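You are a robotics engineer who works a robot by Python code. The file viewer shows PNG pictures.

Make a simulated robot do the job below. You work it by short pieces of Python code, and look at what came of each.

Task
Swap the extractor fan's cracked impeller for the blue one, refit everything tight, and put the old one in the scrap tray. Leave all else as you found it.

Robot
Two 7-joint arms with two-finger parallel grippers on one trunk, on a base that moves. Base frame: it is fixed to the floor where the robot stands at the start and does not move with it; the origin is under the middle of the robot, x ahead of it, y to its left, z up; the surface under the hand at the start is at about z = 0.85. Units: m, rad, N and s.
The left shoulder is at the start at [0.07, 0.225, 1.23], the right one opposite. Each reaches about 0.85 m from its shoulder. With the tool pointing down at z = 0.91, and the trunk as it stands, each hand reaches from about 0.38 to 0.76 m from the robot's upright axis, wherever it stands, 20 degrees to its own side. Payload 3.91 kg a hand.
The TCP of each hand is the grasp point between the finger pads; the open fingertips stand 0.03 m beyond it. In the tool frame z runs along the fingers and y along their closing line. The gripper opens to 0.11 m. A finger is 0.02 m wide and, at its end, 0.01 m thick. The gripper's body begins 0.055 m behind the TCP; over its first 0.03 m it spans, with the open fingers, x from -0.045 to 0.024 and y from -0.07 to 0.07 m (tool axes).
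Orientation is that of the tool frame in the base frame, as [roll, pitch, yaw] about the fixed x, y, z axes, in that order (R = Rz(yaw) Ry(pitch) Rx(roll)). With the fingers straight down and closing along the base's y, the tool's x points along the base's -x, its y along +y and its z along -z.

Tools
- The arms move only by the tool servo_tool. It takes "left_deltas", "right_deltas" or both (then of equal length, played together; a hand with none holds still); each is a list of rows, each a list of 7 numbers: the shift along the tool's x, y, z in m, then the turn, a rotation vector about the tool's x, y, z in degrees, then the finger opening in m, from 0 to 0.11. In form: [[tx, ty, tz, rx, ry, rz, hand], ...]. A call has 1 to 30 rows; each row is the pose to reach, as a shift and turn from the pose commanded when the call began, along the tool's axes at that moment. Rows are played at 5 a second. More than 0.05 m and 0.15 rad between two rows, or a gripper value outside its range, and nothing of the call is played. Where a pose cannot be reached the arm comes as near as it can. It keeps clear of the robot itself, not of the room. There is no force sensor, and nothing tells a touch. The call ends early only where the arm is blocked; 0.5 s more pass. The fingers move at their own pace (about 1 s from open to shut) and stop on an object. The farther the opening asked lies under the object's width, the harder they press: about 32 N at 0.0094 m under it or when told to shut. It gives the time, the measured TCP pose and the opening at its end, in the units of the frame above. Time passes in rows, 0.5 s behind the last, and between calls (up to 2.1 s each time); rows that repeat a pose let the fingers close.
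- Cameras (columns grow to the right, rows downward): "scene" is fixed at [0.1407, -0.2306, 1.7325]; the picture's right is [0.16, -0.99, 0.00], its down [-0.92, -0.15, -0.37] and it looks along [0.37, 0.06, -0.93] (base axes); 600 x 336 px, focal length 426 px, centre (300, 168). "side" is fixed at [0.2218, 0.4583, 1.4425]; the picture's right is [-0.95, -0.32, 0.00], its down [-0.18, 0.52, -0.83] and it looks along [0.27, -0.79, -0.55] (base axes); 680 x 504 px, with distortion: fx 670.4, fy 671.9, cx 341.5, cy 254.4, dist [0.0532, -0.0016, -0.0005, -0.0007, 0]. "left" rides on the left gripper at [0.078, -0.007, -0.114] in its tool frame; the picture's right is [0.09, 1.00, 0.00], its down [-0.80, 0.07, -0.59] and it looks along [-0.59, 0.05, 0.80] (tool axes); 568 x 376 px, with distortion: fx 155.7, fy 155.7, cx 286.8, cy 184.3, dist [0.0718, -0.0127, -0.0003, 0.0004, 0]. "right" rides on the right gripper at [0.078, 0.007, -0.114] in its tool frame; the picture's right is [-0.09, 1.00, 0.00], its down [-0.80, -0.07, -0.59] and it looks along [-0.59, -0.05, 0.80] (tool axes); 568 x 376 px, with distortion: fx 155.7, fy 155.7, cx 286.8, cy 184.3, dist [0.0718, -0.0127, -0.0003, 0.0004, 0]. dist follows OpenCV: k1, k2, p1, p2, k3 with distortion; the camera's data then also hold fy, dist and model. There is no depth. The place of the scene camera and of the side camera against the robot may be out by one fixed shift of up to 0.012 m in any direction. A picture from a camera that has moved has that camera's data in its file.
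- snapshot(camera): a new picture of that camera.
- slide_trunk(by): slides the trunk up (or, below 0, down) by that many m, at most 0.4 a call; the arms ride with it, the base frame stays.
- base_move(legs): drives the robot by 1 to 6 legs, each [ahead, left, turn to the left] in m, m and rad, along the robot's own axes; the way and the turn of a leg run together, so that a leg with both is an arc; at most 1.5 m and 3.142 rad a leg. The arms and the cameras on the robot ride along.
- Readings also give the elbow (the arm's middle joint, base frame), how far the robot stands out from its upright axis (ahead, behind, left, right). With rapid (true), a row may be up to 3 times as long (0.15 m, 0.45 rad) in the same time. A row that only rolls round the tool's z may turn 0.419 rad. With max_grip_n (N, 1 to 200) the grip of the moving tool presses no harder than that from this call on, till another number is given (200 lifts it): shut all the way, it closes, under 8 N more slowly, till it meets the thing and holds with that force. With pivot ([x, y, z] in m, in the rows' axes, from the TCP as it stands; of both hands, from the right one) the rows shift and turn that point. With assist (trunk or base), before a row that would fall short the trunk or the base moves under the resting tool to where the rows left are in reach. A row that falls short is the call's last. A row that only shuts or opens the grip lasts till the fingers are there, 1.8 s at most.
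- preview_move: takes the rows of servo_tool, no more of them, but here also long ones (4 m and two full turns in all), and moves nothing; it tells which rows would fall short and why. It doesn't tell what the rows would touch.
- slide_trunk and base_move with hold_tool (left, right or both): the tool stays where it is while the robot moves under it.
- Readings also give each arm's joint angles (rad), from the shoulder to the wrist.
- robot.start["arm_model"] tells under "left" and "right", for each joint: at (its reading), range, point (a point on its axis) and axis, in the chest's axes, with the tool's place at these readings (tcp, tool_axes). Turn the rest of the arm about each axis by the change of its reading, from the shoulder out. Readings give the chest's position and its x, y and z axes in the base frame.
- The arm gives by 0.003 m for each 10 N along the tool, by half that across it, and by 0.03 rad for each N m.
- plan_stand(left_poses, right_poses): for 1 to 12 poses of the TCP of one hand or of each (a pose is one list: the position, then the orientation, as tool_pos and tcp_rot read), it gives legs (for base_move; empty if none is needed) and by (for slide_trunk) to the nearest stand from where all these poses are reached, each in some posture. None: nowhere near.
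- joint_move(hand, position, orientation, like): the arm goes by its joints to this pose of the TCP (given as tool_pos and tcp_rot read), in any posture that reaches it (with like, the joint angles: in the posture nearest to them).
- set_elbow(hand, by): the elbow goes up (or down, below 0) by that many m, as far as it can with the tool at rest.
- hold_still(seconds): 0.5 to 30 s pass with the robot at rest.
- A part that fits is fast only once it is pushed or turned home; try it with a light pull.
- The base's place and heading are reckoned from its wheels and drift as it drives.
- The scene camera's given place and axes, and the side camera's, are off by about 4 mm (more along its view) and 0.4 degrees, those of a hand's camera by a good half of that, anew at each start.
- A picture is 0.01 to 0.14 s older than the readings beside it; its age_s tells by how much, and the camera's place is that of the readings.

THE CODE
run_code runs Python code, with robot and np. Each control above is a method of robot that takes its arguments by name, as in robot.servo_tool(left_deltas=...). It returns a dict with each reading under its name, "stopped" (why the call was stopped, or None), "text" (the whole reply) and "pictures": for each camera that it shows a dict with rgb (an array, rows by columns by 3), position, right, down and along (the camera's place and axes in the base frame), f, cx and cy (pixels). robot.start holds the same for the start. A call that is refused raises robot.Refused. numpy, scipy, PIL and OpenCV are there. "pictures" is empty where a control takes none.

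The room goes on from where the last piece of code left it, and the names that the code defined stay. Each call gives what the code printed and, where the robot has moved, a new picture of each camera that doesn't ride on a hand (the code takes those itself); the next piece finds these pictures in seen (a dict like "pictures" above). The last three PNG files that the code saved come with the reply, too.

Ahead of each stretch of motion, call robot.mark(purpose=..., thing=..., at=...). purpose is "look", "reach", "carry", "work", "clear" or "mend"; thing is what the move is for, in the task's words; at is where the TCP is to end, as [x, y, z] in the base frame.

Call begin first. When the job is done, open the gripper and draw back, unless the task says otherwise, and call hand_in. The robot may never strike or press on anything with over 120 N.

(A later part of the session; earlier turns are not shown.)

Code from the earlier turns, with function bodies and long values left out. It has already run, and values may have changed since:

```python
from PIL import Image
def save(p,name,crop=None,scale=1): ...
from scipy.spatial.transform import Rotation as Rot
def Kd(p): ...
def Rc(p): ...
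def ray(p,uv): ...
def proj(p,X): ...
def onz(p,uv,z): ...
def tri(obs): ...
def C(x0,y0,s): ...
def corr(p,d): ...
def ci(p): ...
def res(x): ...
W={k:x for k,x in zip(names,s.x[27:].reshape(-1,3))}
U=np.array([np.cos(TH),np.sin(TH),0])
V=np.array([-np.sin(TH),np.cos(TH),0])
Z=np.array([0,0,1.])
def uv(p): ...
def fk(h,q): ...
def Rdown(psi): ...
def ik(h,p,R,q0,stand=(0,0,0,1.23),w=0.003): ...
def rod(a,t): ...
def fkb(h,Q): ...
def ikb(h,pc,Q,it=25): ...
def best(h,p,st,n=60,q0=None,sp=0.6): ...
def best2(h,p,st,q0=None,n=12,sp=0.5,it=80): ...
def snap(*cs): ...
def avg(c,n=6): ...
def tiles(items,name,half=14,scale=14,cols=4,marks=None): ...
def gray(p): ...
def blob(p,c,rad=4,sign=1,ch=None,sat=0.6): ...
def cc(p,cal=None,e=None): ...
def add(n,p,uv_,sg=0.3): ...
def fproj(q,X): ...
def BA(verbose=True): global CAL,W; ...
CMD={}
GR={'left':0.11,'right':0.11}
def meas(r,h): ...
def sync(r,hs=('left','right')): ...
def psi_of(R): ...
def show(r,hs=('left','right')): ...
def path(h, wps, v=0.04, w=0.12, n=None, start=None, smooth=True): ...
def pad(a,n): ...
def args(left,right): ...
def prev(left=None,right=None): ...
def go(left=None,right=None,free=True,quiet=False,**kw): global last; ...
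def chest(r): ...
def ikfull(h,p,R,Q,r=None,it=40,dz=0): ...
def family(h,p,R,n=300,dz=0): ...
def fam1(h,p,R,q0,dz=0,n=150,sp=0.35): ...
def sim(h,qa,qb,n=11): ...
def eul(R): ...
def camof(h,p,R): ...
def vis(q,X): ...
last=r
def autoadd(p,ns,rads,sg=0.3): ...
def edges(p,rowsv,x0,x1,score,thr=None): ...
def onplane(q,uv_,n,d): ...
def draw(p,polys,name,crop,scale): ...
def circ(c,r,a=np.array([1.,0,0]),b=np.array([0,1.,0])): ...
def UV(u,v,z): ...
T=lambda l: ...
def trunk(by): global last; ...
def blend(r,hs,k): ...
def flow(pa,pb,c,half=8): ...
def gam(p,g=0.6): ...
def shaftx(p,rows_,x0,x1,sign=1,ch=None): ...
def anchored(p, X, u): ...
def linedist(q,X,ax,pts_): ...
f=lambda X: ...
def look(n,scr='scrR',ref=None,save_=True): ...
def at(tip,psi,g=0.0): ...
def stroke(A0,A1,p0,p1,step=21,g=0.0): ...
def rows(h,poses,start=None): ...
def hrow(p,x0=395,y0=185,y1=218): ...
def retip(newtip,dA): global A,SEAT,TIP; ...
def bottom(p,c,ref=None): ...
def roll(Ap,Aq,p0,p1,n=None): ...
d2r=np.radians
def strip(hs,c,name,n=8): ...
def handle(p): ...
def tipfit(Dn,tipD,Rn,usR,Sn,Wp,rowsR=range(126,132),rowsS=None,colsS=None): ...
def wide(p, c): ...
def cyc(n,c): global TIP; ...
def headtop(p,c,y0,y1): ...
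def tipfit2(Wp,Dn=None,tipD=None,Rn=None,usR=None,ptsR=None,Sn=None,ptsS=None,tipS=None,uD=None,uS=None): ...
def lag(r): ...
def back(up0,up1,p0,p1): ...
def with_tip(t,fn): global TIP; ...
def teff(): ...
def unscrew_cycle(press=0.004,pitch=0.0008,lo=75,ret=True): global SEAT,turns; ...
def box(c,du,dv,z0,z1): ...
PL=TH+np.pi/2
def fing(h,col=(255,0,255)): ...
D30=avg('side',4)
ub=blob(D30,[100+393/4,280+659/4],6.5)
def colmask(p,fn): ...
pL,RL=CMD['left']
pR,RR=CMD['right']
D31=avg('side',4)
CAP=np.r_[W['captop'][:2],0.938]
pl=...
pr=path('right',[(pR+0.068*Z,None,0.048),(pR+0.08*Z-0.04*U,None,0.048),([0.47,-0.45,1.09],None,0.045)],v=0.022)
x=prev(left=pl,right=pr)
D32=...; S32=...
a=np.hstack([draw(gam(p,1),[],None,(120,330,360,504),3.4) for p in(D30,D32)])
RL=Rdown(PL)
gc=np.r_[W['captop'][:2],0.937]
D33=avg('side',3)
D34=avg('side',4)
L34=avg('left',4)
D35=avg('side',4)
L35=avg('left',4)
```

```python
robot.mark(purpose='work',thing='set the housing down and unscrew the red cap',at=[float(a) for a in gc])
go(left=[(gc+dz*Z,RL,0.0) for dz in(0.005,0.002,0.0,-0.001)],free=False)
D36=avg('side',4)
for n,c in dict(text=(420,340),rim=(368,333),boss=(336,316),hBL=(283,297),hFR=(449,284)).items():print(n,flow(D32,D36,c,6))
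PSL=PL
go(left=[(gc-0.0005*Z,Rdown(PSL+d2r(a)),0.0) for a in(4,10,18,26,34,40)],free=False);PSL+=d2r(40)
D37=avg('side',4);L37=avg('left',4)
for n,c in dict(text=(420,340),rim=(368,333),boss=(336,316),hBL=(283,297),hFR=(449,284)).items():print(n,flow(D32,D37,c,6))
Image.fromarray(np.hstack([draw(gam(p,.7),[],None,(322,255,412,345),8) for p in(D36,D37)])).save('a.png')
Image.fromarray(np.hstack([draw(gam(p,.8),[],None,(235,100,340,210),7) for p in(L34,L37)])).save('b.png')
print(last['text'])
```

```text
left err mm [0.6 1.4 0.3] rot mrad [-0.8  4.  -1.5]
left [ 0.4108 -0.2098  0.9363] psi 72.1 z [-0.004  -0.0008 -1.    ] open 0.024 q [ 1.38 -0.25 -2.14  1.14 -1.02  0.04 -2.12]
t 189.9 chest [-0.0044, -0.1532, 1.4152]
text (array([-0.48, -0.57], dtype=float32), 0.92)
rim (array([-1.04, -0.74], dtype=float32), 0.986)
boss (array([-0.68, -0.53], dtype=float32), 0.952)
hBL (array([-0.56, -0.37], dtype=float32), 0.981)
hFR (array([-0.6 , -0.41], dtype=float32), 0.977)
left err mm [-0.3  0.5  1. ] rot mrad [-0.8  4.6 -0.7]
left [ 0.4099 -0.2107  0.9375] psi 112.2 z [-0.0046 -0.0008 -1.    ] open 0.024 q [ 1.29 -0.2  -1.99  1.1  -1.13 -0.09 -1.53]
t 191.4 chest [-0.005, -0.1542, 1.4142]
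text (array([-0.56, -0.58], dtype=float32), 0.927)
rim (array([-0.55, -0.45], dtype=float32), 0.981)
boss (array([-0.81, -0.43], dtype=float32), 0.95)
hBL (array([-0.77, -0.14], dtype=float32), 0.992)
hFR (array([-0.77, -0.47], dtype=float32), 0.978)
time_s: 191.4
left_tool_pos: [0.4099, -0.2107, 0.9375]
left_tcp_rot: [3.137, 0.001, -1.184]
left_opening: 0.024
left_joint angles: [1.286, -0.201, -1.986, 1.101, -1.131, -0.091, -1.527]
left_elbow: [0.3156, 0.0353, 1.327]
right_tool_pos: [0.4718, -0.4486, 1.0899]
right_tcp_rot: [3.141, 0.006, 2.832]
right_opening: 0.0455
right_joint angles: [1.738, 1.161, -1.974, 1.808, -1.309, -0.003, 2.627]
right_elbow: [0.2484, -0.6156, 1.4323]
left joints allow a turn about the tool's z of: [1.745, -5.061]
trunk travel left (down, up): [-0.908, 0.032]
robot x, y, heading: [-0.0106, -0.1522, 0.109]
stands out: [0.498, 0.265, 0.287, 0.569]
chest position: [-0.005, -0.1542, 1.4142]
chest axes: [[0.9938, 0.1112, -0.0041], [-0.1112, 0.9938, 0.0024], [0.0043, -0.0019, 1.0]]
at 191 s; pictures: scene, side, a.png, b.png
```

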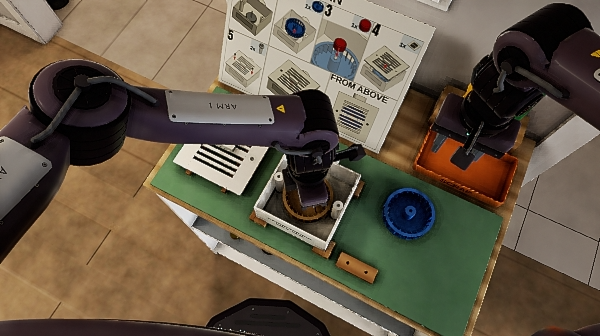

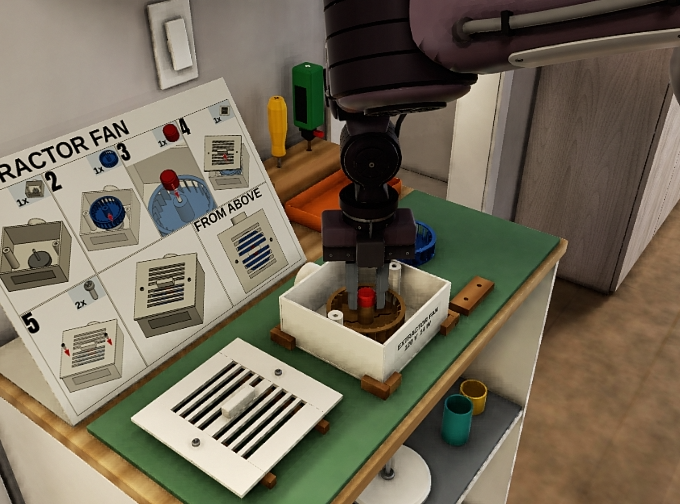

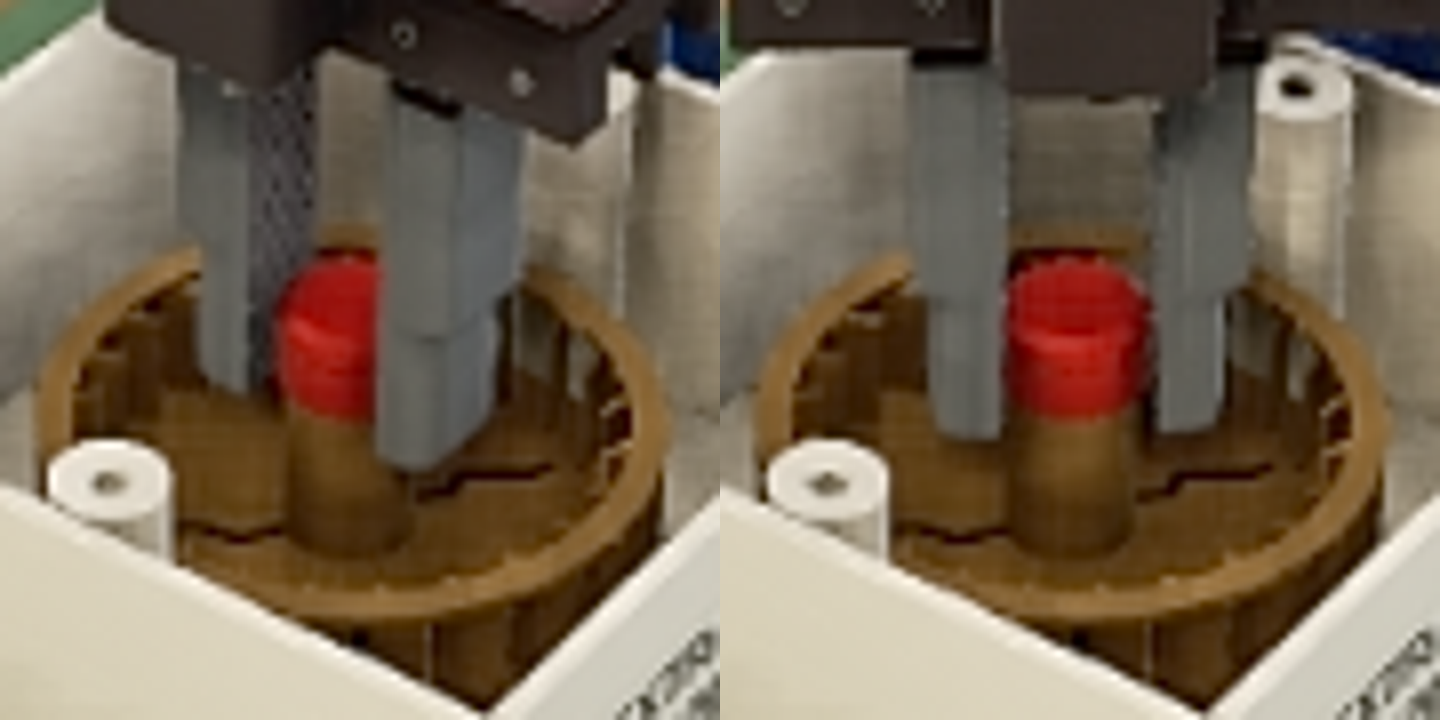

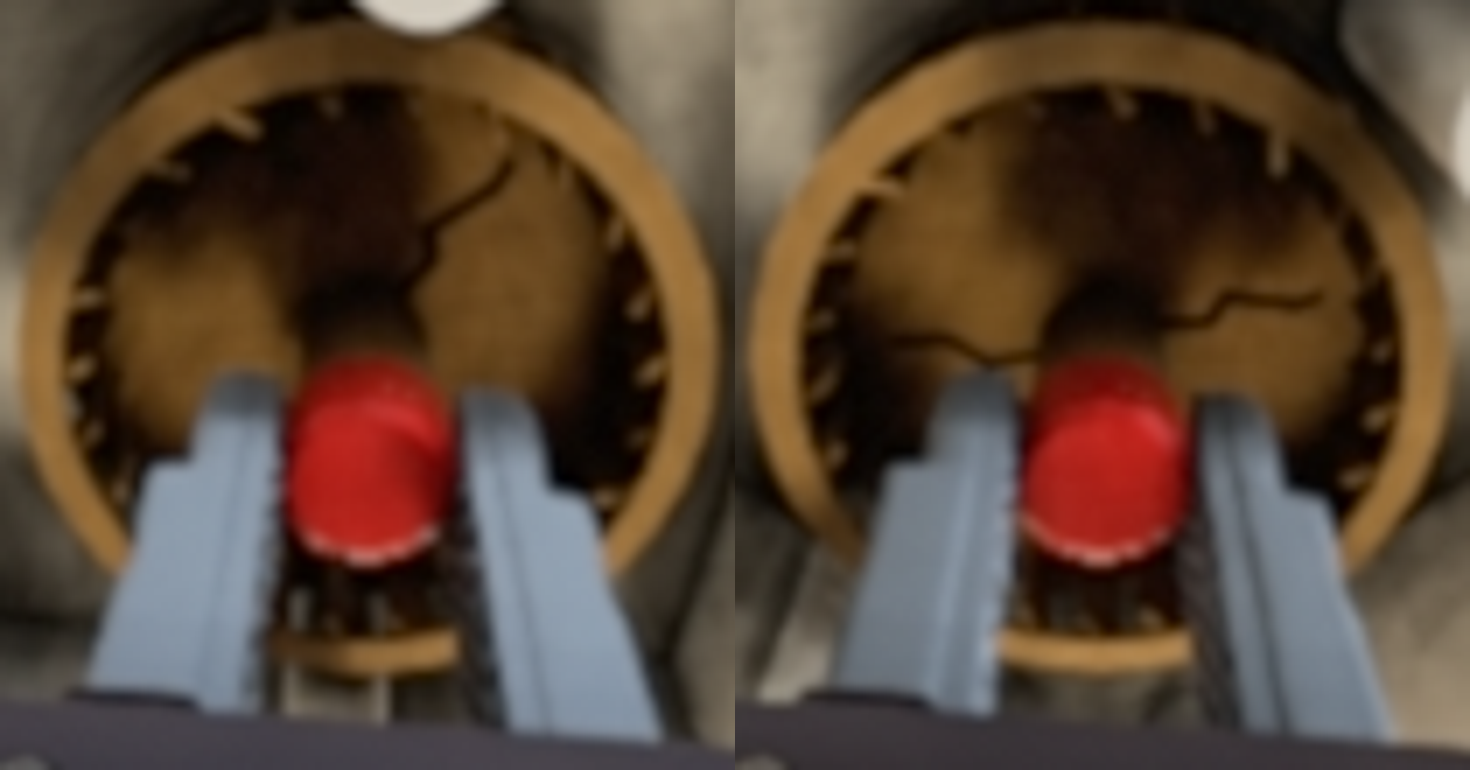

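```python
def rollL(p0_,p1_,a0,a1,g=0.0,n=None):
    tot=abs(np.degrees(a1-a0));n=n or int(np.ceil(tot/23.7+0.4));sp=np.ones(n);ex=n-tot/23.7;sp[0]-=min(ex/2,0.6);sp[-1]-=min(ex/2,0.6)
    t=np.cumsum(sp)/sp.sum();return [(p0_+(p1_-p0_)*a,Rdown(a0+(a1-a0)*a),g) for a in t]
def captop(p):
    im=p['f32'];s_=(im[:,:,0]-1.6*im[:,:,1])[275:315,364:370].mean(1);t=s_.max()*0.5;ii=np.where(s_>t)[0];a,b=ii.min(),ii.max()
    return round(275+a+.5-(s_[a]-t)/(s_[a]-s_[a-1]),2),round(275+b+.5+(s_[b]-t)/(s_[b]-s_[b+1]),2)
ps=rollL(gc-0.0005*Z,gc+0.0005*Z,PSL,PSL+d2r(270));x=prev(left=ps)
if 'every row' in x['text']:
    go(left=ps,free=False);PSL+=d2r(270);print(last["left joints allow a turn about the tool's z of"])
D38=avg('side',4);L38=avg('left',4)
for n,c in dict(text=(420,340),rim=(368,333),boss=(336,316),hBL=(283,297),hFR=(449,284)).items():print(n,flow(D37,D38,c,6))
Image.fromarray(np.hstack([draw(gam(p,.7),[],None,(322,255,412,345),8) for p in(D37,D38)])).save('a.png')
Image.fromarray(np.hstack([draw(gam(p,.8),[],None,(235,100,340,210),7) for p in(L37,L38)])).save('b.png')
```

```text
every row is in reach
left err mm [-0.4  0.1  1.2] rot mrad [-2.5  7.6  5.1]
left [ 0.4098 -0.2111  0.9387] psi 22.5 z [-0.0076 -0.0025 -1.    ] open 0.024 q [ 0.72 -0.17 -1.02  0.96 -1.45 -1.04  2.65]
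t 194.3 chest [-0.0033, -0.1555, 1.4146]
[6.283, -0.349]
text (array([1.43, 0.75], dtype=float32), 0.934)
rim (array([1.25, 0.75], dtype=float32), 0.983)
boss (array([1.52, 0.72], dtype=float32), 0.946)
hBL (array([ 1.47, -0.13], dtype=float32), 0.964)
hFR (array([1.77, 0.76], dtype=float32), 0.95)
at 194 s; pictures: scene, side, a.png, b.png
```

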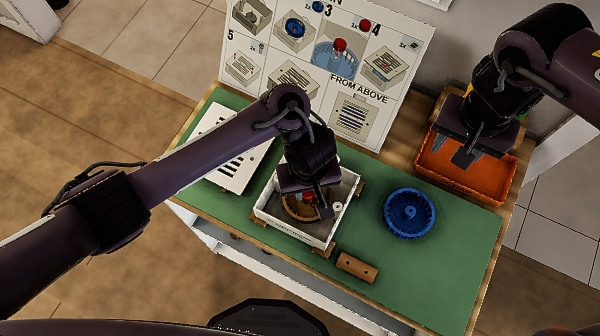

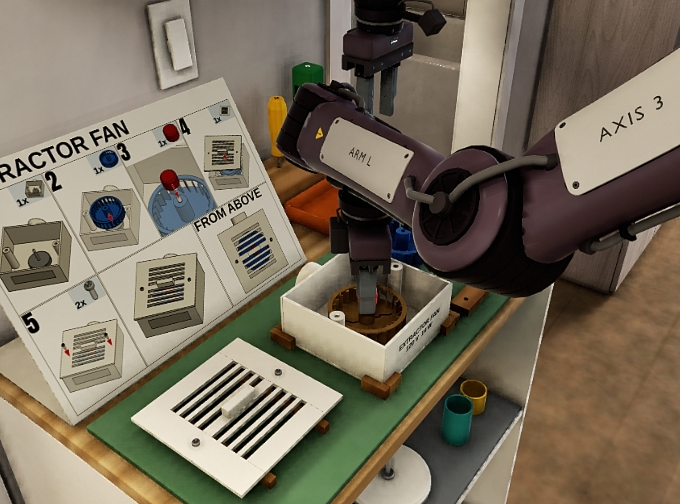

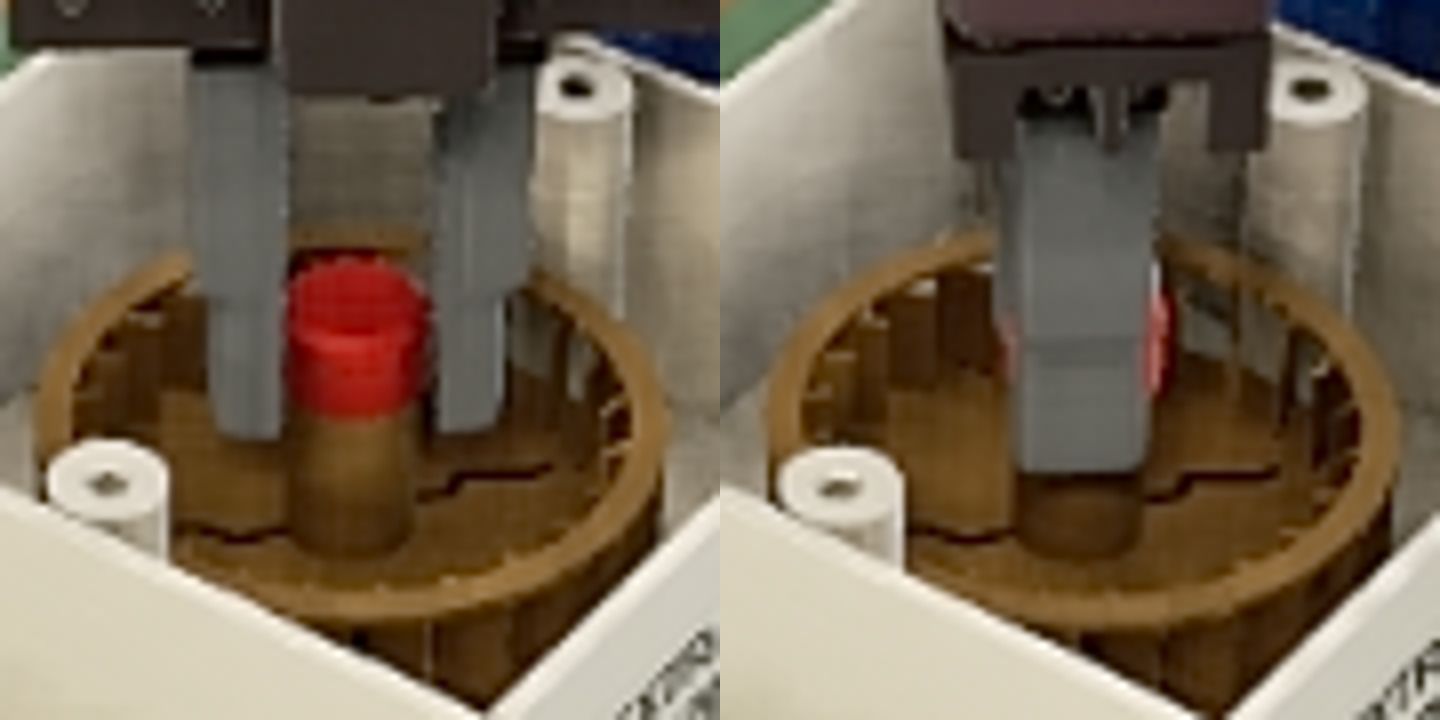

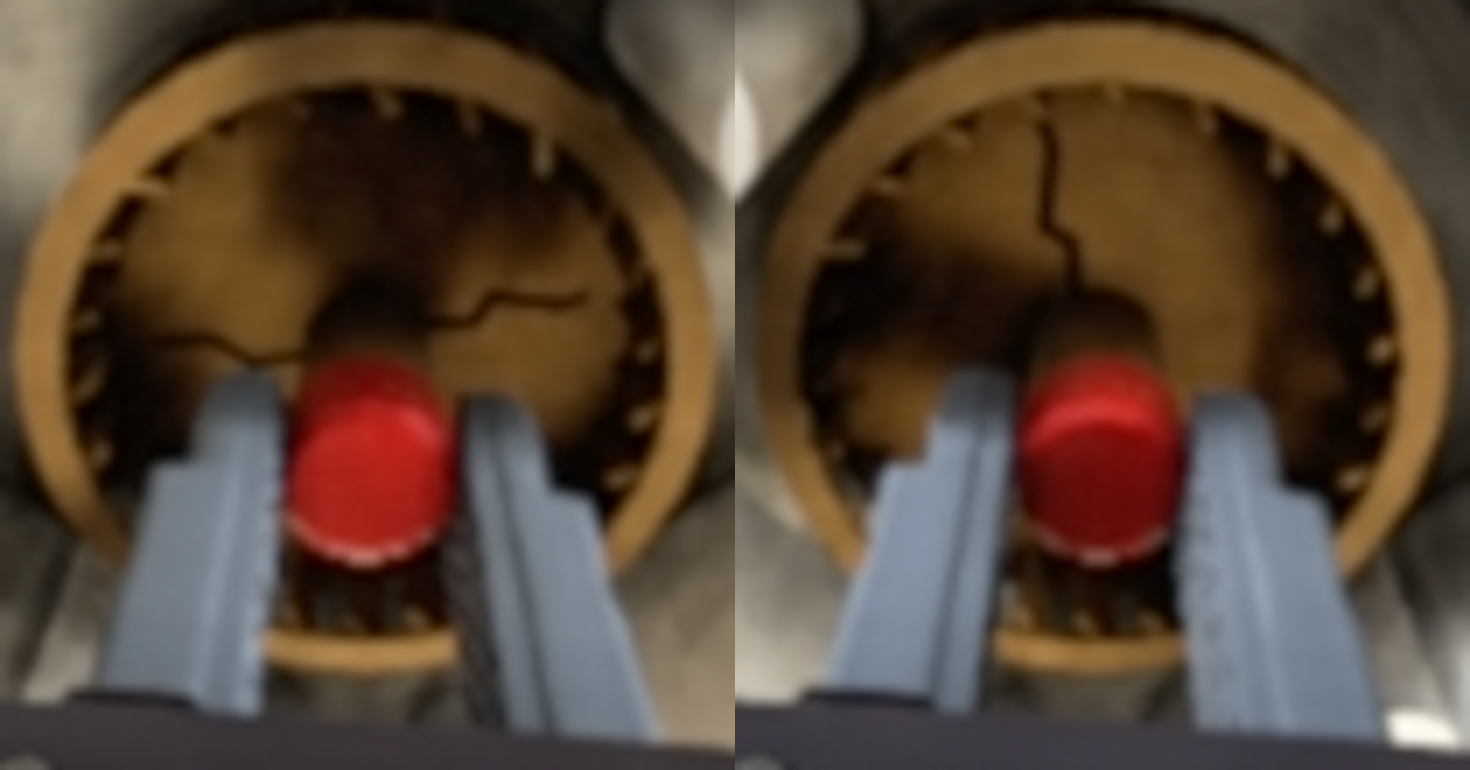

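```python
print(last['left_elbow'])
pc=CMD['left'][0]
ps=[(pc,Rdown(PSL),0.034)]+rollL(pc,pc,PSL,PL,g=0.034);x=prev(left=ps)
if 'every row' in x['text']:
    go(left=ps,free=False);PSL=PL;print(last['left_elbow'],last["left joints allow a turn about the tool's z of"])
D39=avg('side',4);L39=avg('left',4)
for n,c in dict(text=(420,340),rim=(368,333),boss=(336,316),cap=(364,299)).items():print(n,flow(D33,D39,c,6))
print(captop(D33),captop(D39))
Image.fromarray(np.hstack([draw(gam(p,.7),[],None,(342,275,392,335),14) for p in(D33,D39)])).save('a.png')
Image.fromarray(np.hstack([draw(gam(p,.8),[],None,(235,100,340,210),7) for p in(L34,L39)])).save('b.png')
```

```text
[0.2397, 0.0346, 1.2039]
every row is in reach
left err mm [-1.4  1.5  1.5] rot mrad [-2.7  1.5 -2.5]
left [ 0.4088 -0.2097  0.939 ] psi 72.1 z [-0.0015 -0.0027 -1.    ] open 0.0341 q [ 1.38 -0.24 -2.12  1.15 -1.03  0.02 -2.12]
t 198.6 chest [-0.0045, -0.1548, 1.4132]
[0.3224, 0.0275, 1.3499] [1.047, -5.76]
text (array([0.75, 0.3 ], dtype=float32), 0.95)
rim (array([-0.28,  0.11], dtype=float32), 0.988)
boss (array([0.5 , 0.53], dtype=float32), 0.958)
cap (array([ 0.89, -0.06], dtype=float32), 0.933)
(np.float64(288.07), np.float64(307.18)) (np.float64(287.72), np.float64(307.19))
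at 199 s; pictures: scene, side, a.png, b.png
```

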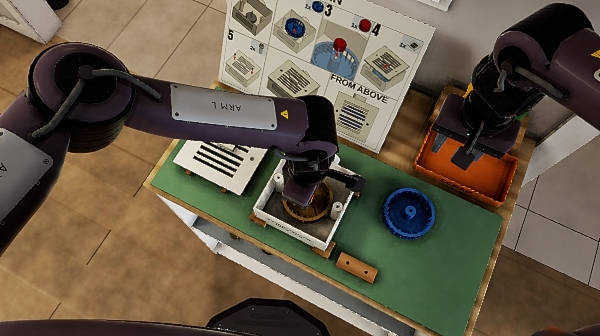

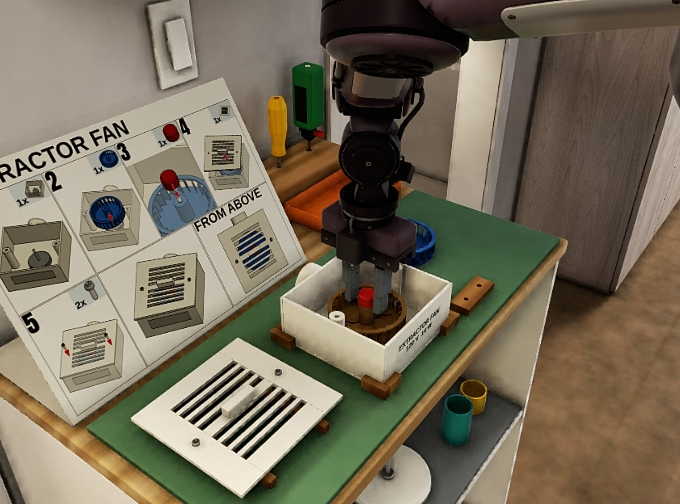

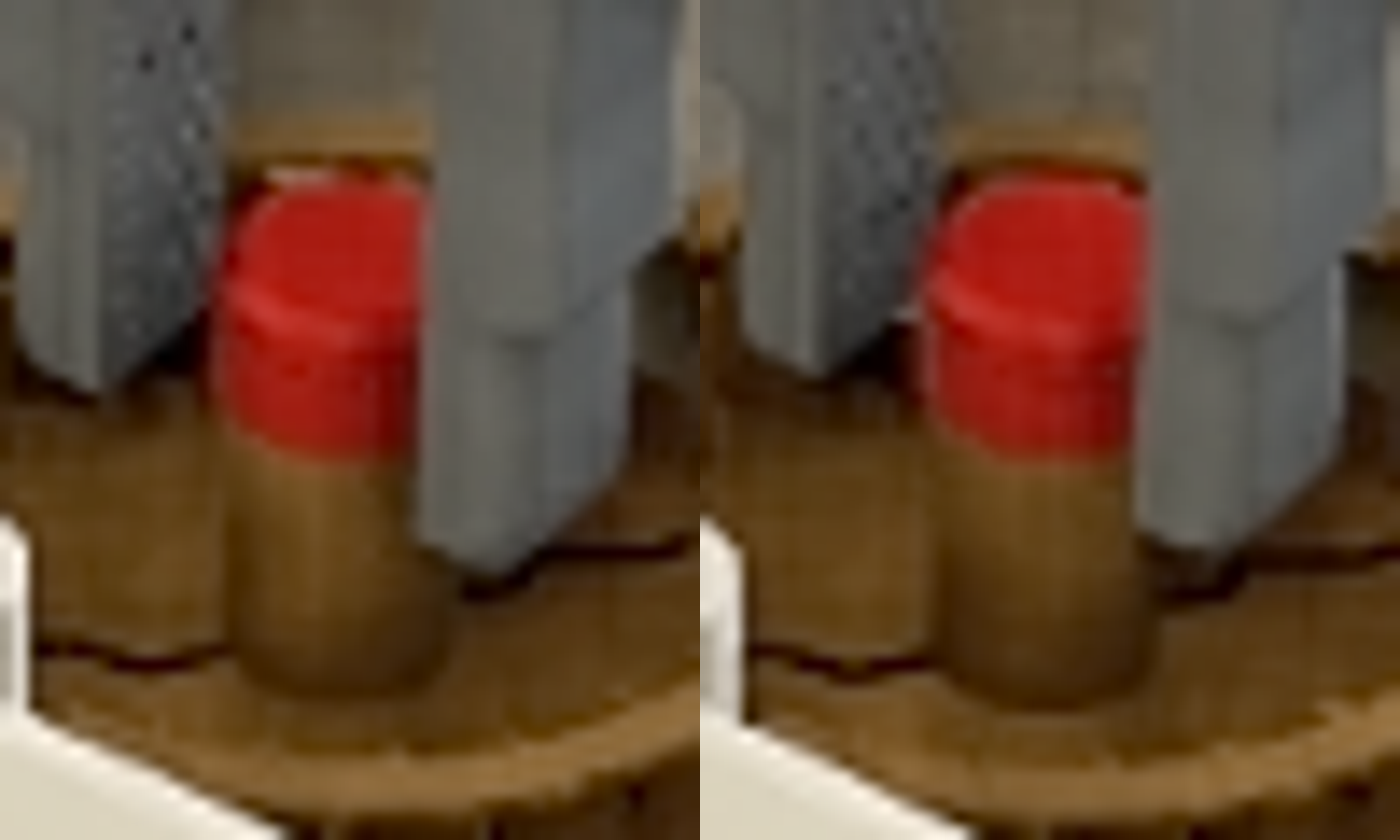

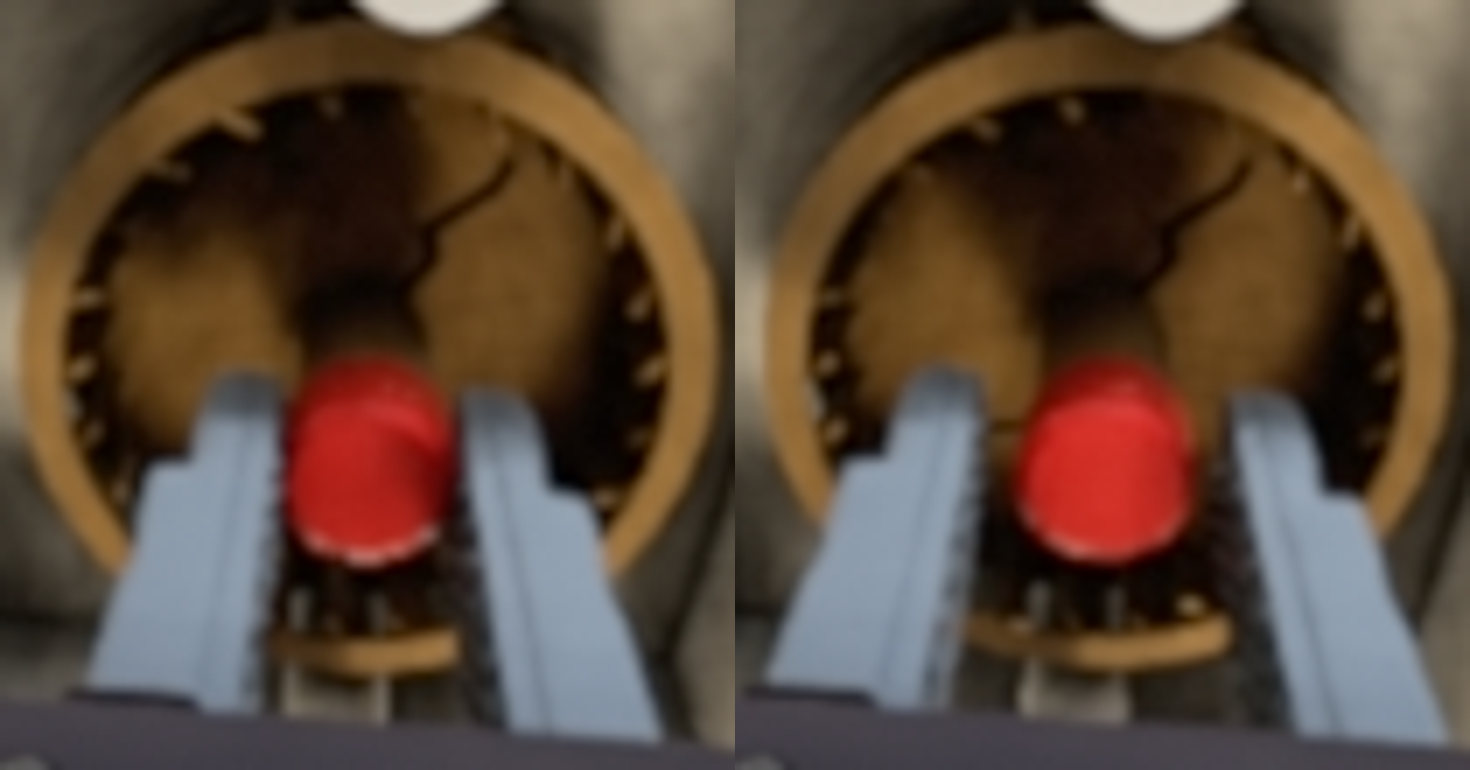

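```python
gc2=CMD['left'][0]+CMD['left'][1]@[0.0013,0,0]
capD=[D33,D39];capL=[L39];capturns=310/360
def caprise(p):
    f=flow(D33,p,(336,316),6)[0];t=captop(p);t0=captop(D33)
    return f,t,round(float(((t0[0]-t[0])+(t0[1]-t[1]))/2+f[1])/0.645,2)
def capstroke(ret=True,pitch=0.001):
    global gc2,capturns
    go(left=[(gc2,Rdown(PL),0.0)],free=False,quiet=True)
    e=gc2+pitch*310/360*Z
    ps=[(gc2,Rdown(PL+d2r(3)),0.0)]+rollL(gc2,e,PL+d2r(3),PL+d2r(310));gc2=e;capturns+=310/360
    r=go(left=ps,free=False,quiet=True)
    pm,Rm=meas(r,'left');print('  end of stroke err',((pm-e)*1000).round(1),(Rot.from_matrix(Rm@CMD['left'][1].T).as_rotvec()*1000).round(1),r['left_opening'])
    if ret and not r['stopped']:
        go(left=[(e,Rdown(PL+d2r(310)),0.034)]+rollL(e,e,PL+d2r(310),PL,g=0.034),free=False,quiet=True)
        capD.append(avg('side',4));capL.append(avg('left',3));print(round(capturns,2),caprise(capD[-1]),last['time_s'])
print(caprise(D39))
for k in range(2):capstroke()
Image.fromarray(np.hstack([draw(gam(p,.7),[],None,(350,275,382,325),12) for p in capD[-4:]])).save('a.png')
```

```text
(array([0.5 , 0.53], dtype=float32), (np.float64(287.72), np.float64(307.19)), 1.09)
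  end of stroke err [-0.   1.2 -0.2] [-0.5 -0.2  5.1] 0.0236
1.72 (array([-0.37,  0.14], dtype=float32), (np.float64(287.05), np.float64(306.44)), 1.58) 206.4
  end of stroke err [-0.7  0.4  0.9] [-1.3  1.6  0.1] 0.0236
2.58 (array([-0.37,  0.13], dtype=float32), (np.float64(286.7), np.float64(306.06)), 2.13) 214.7
at 215 s; pictures: scene, side, a.png
```

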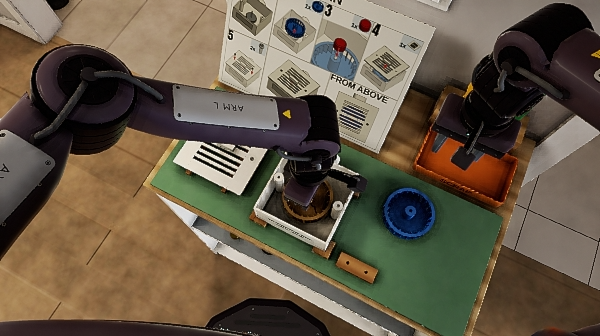

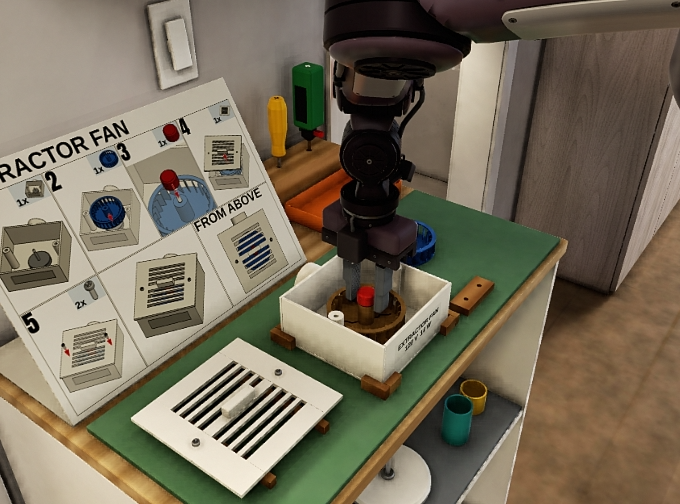

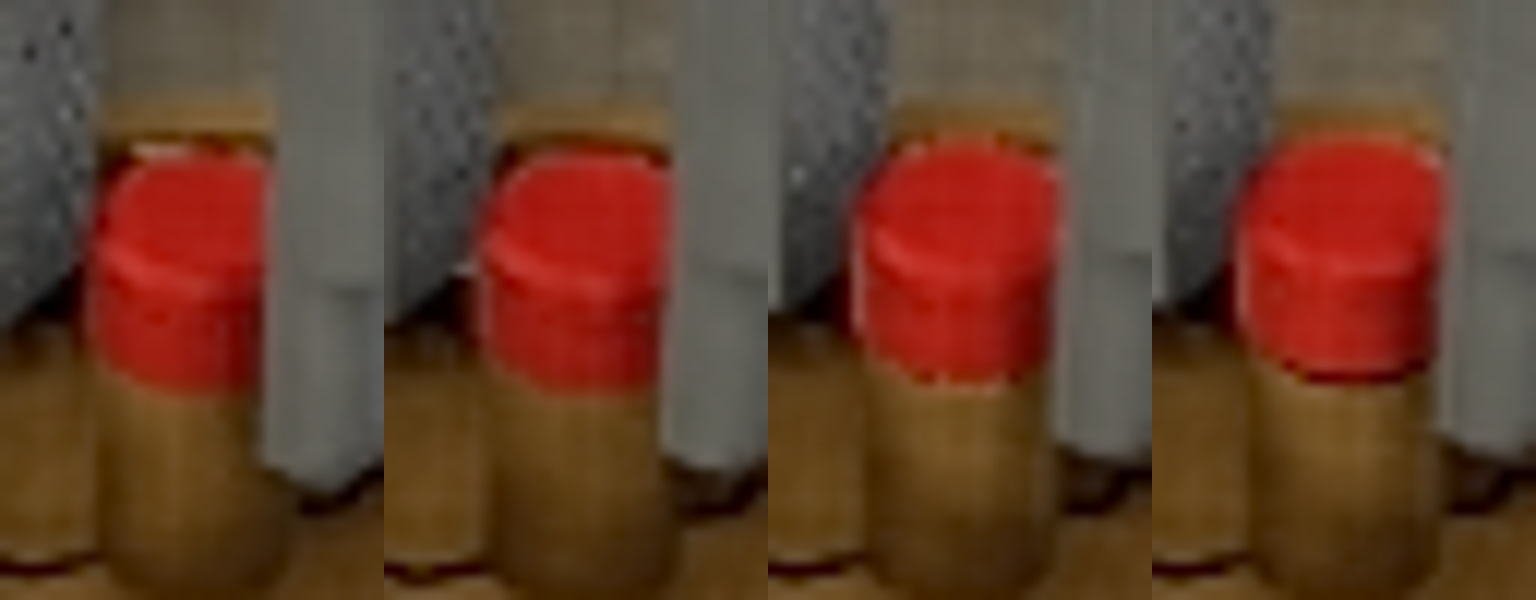

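```python
def captry():
    capstroke(ret=False,pitch=0.0008)
    Da=avg('side',3);La=avg('left',3);R_end=Rdown(PL+d2r(310))
    go(left=[(gc2+0.002*Z,R_end,0.0),(gc2+0.003*Z,R_end,0.0)],free=False,quiet=True)
    Db=avg('side',3);Lb=avg('left',3)
    f=[flow(Da,Db,c,6) for c in((336,316),(283,297),(386,345))];print(round(capturns,2),f)
    Image.fromarray(np.hstack([draw(gam(p,.7),[],None,(322,265,412,345),8) for p in(Da,Db)])).save('a.png')
    Image.fromarray(np.hstack([draw(gam(p,.8),[],None,(235,100,340,210),7) for p in(La,Lb)])).save('b.png')
    return all(x is not None and x[0][1]>-0.3 for x in f)
def capback():
    R_end=Rdown(PL+d2r(310))
    go(left=[(gc2,R_end,0.0),(gc2,R_end,0.034)]+rollL(gc2,gc2,PL+d2r(310),PL,g=0.034),free=False,quiet=True)
    capD.append(avg('side',4));print(round(capturns,2),caprise(capD[-1]),last['time_s'])
print('free?',captry())
```

```text
end of stroke err [-0.3  0.6  0.7] [-0.9  0.7  2.1] 0.0239
3.44 [(array([-0.01,  0.02], dtype=float32), 0.999), (array([-0.02,  0.03], dtype=float32), 1.0), (array([-0.01,  0.  ], dtype=float32), 1.0)]
free? True
at 219 s; pictures: scene, side, a.png, b.png
```

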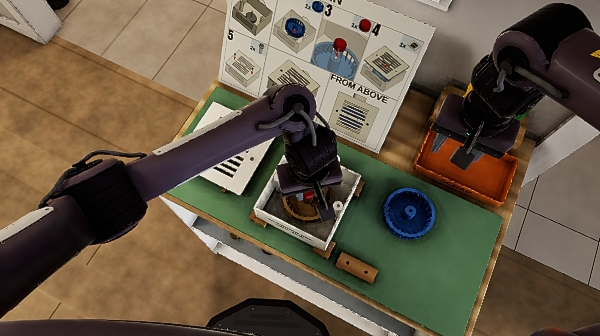

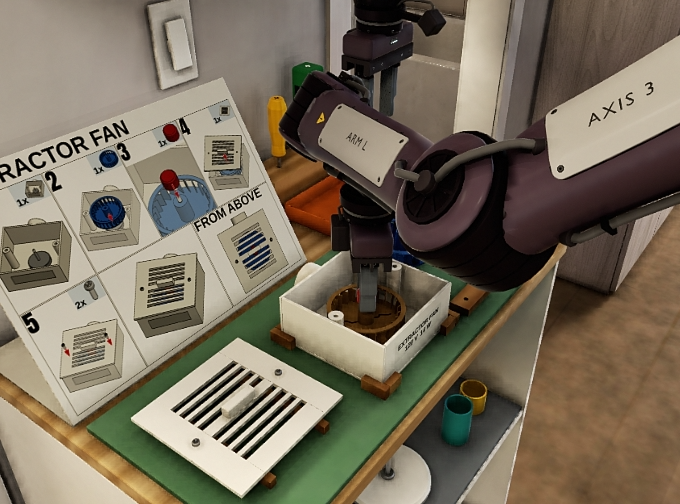

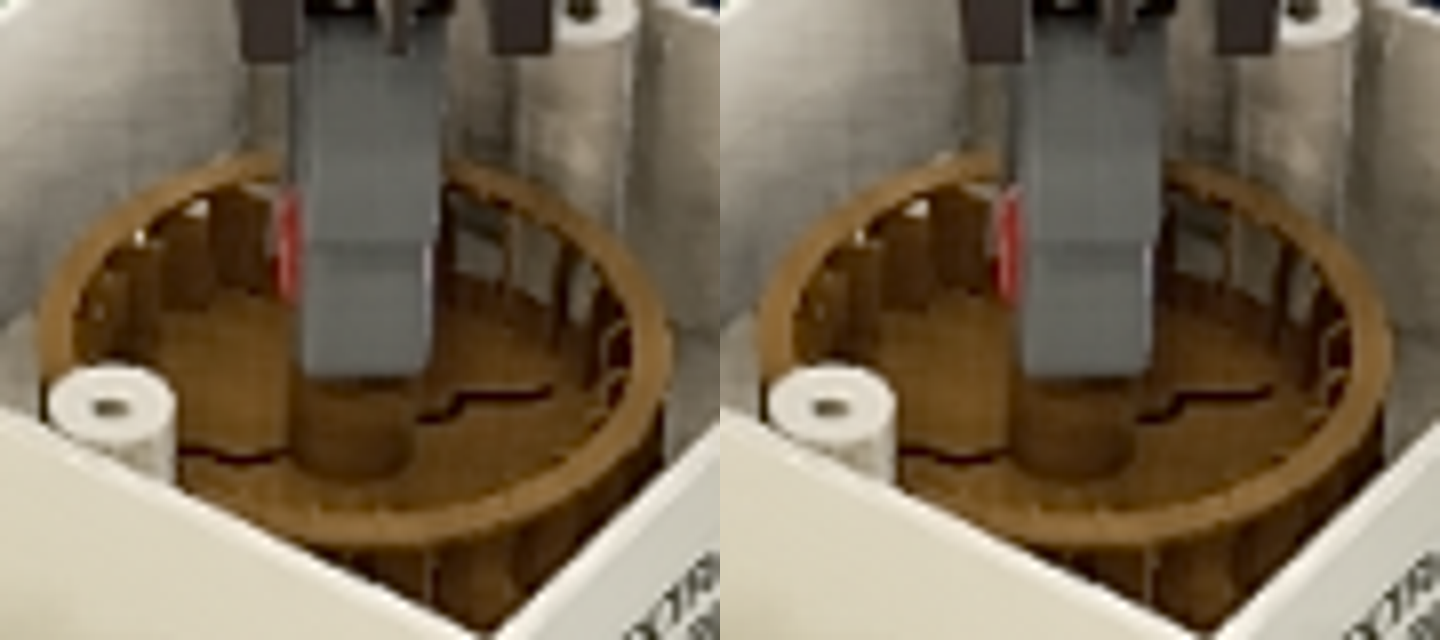

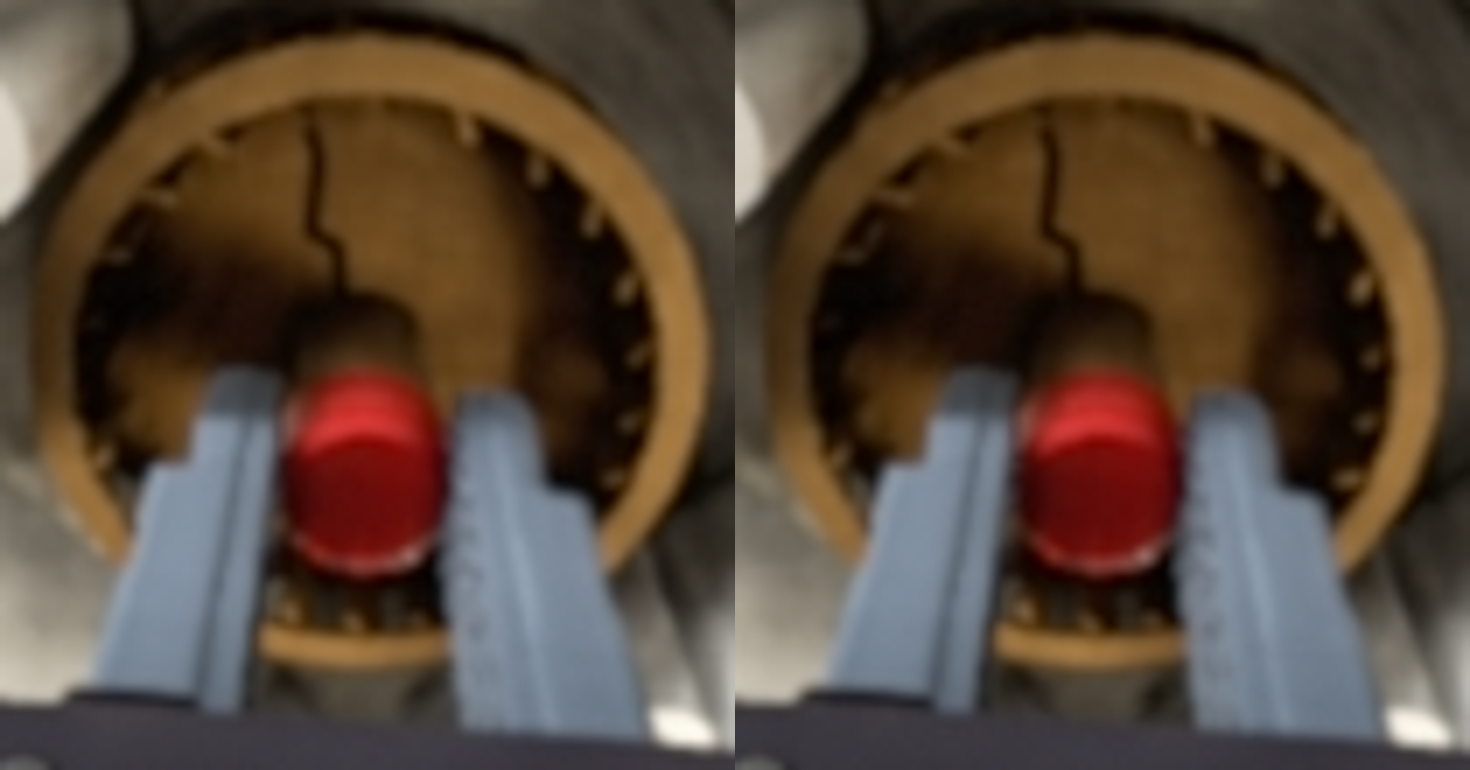

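```python
print(lagL:=((meas(last,'left')[0]-CMD['left'][0])*1000).round(1))
capback()
def captry():
    capstroke(ret=False,pitch=0.0008)
    Da=avg('side',3);La=avg('left',3);R_end=Rdown(PL+d2r(310))
    go(left=[(gc2+0.002*Z,R_end,0.0),(gc2+0.003*Z,R_end,0.0)],free=False,quiet=True)
    Db=avg('side',3);Lb=avg('left',3)
    print(round(capturns,2),'housing',[flow(Da,Db,c,6) for c in((336,316),(283,297))],'hand',flow(Da,Db,(368,311),7),((meas(last,'left')[0]-CMD['left'][0])*1000).round(1))
    Image.fromarray(np.hstack([draw(gam(p,.7),[],None,(322,265,412,345),8) for p in(Da,Db)])).save('a.png')
captry()
```

```text
[-0.3  0.6 -2.3]
3.44 (array([-0.36,  0.14], dtype=float32), (np.float64(286.11), np.float64(305.58)), 2.98) 223.2
  end of stroke err [-0.2 -0.3 -0.4] [-2.8  5.3 -1.9] 0.0237
4.31 housing [(array([ 0.01, -0.01], dtype=float32), 1.0), (array([ 0.02, -0.02], dtype=float32), 1.0)] hand (array([ 0.03, -1.43], dtype=float32), 0.984) [ 0.5  0.8 -0.3]
at 228 s; pictures: scene, side, a.png
```

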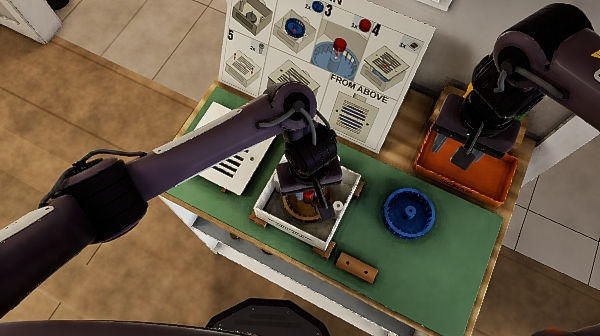

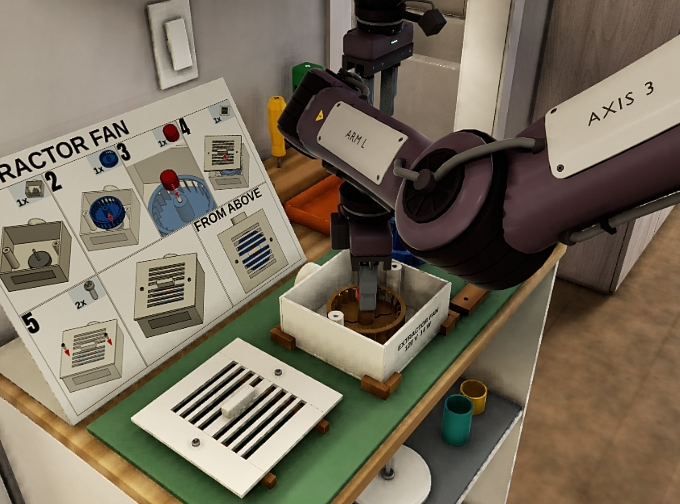

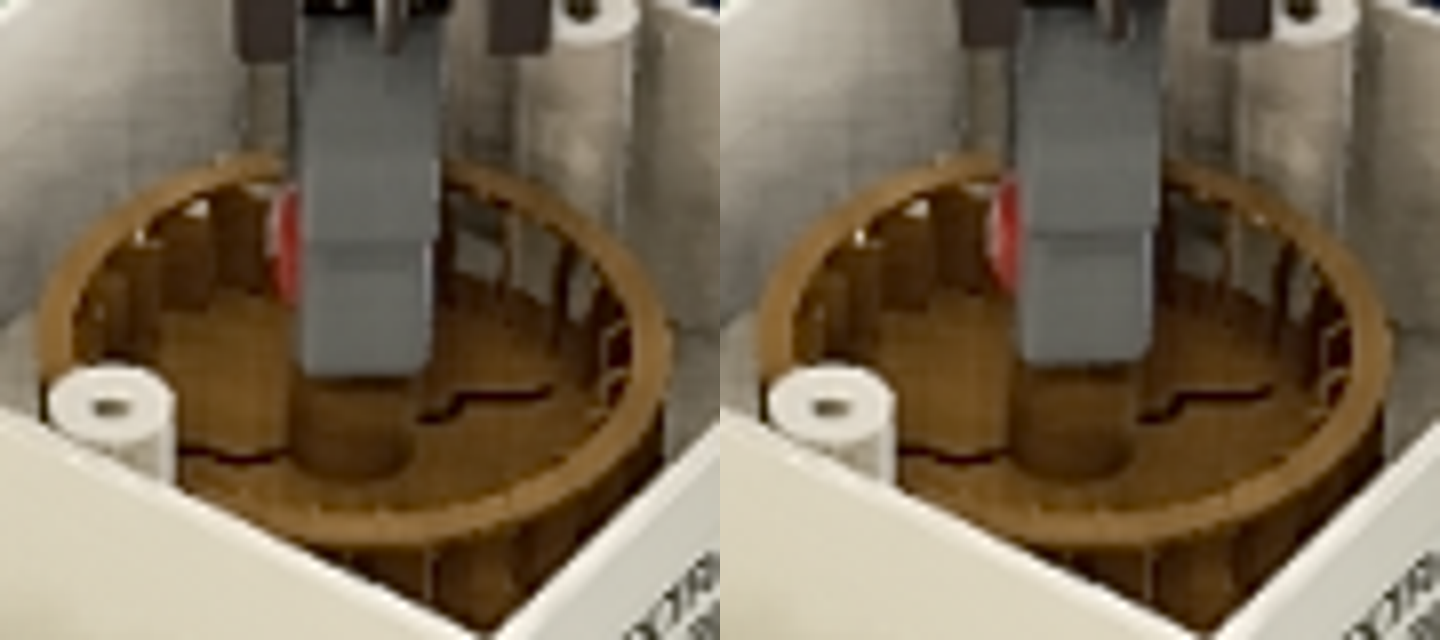

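```python
CAPFREE=(CMD['left'],meas(last,'left'),gc2.copy());LcapRef=avg('left',4);DcapRef=avg('side',4)
pL,RLc=CMD['left'];a0=PL+d2r(310)
robot.mark(purpose='carry',thing='red cap out of the way',at=[0.53,0.10,1.10])
go(left=path('left',[(pL+0.035*Z,None,None)],v=0.012),free=False)
D40=avg('side',5);S40=avg('scene',4);L40=avg('left',5)
Image.fromarray(np.hstack([draw(gam(D40,.7),[],None,(342,255,392,335),10),draw(gam(L40,.8),[],None,(245,110,325,210),8)])).save('a.png')
pL=CMD['left'][0];wl=np.array([0.53,0.10,1.10]);n=12
t=np.cumsum(np.r_[0.5,np.ones(n-3),0.8,0.4]);t/=t[-1]
mid=pL+0.07*Z+0.03*V
pl=[((1-a)**2*pL+2*a*(1-a)*mid+a*a*wl,Rdown(a0+(d2r(250)-a0)*a),0.0) for a in t]
HUB=np.r_[W['captop'][:2],0.916];PR=d2r(30)
pr=[CMD['right']+(GR['right'],)]*5+path('right',[(HUB+0.11*Z-0.06*V,Rdown(d2r(20)),0.042),(HUB+0.05*Z,Rdown(PR),0.04)],v=0.03)
n=max(len(pl),len(pr));print([round(float(np.linalg.norm(a[0][:2]-b[0][:2])),2) for a,b in zip(pad(pl,n),pad(pr,n))])
x=prev(left=pl,right=pr)
```

```text
left err mm [ 1.   0.8 -0.9] rot mrad [-1.   3.9 -4.9]
left [ 0.4108 -0.2116  0.9777] psi 21.9 z [-0.0039 -0.0009 -1.    ] open 0.0237 q [ 1.06 -0.12 -1.47  1.11 -1.47 -0.52  3.01]
t 229.3 chest [-0.005, -0.1551, 1.4131]
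[0.25, 0.26, 0.27, 0.29, 0.31, 0.32, 0.33, 0.34, 0.36, 0.39, 0.41, 0.41, 0.39, 0.37, 0.35, 0.34, 0.33]
every row is in reach
at 229 s; pictures: scene, side, a.png
```

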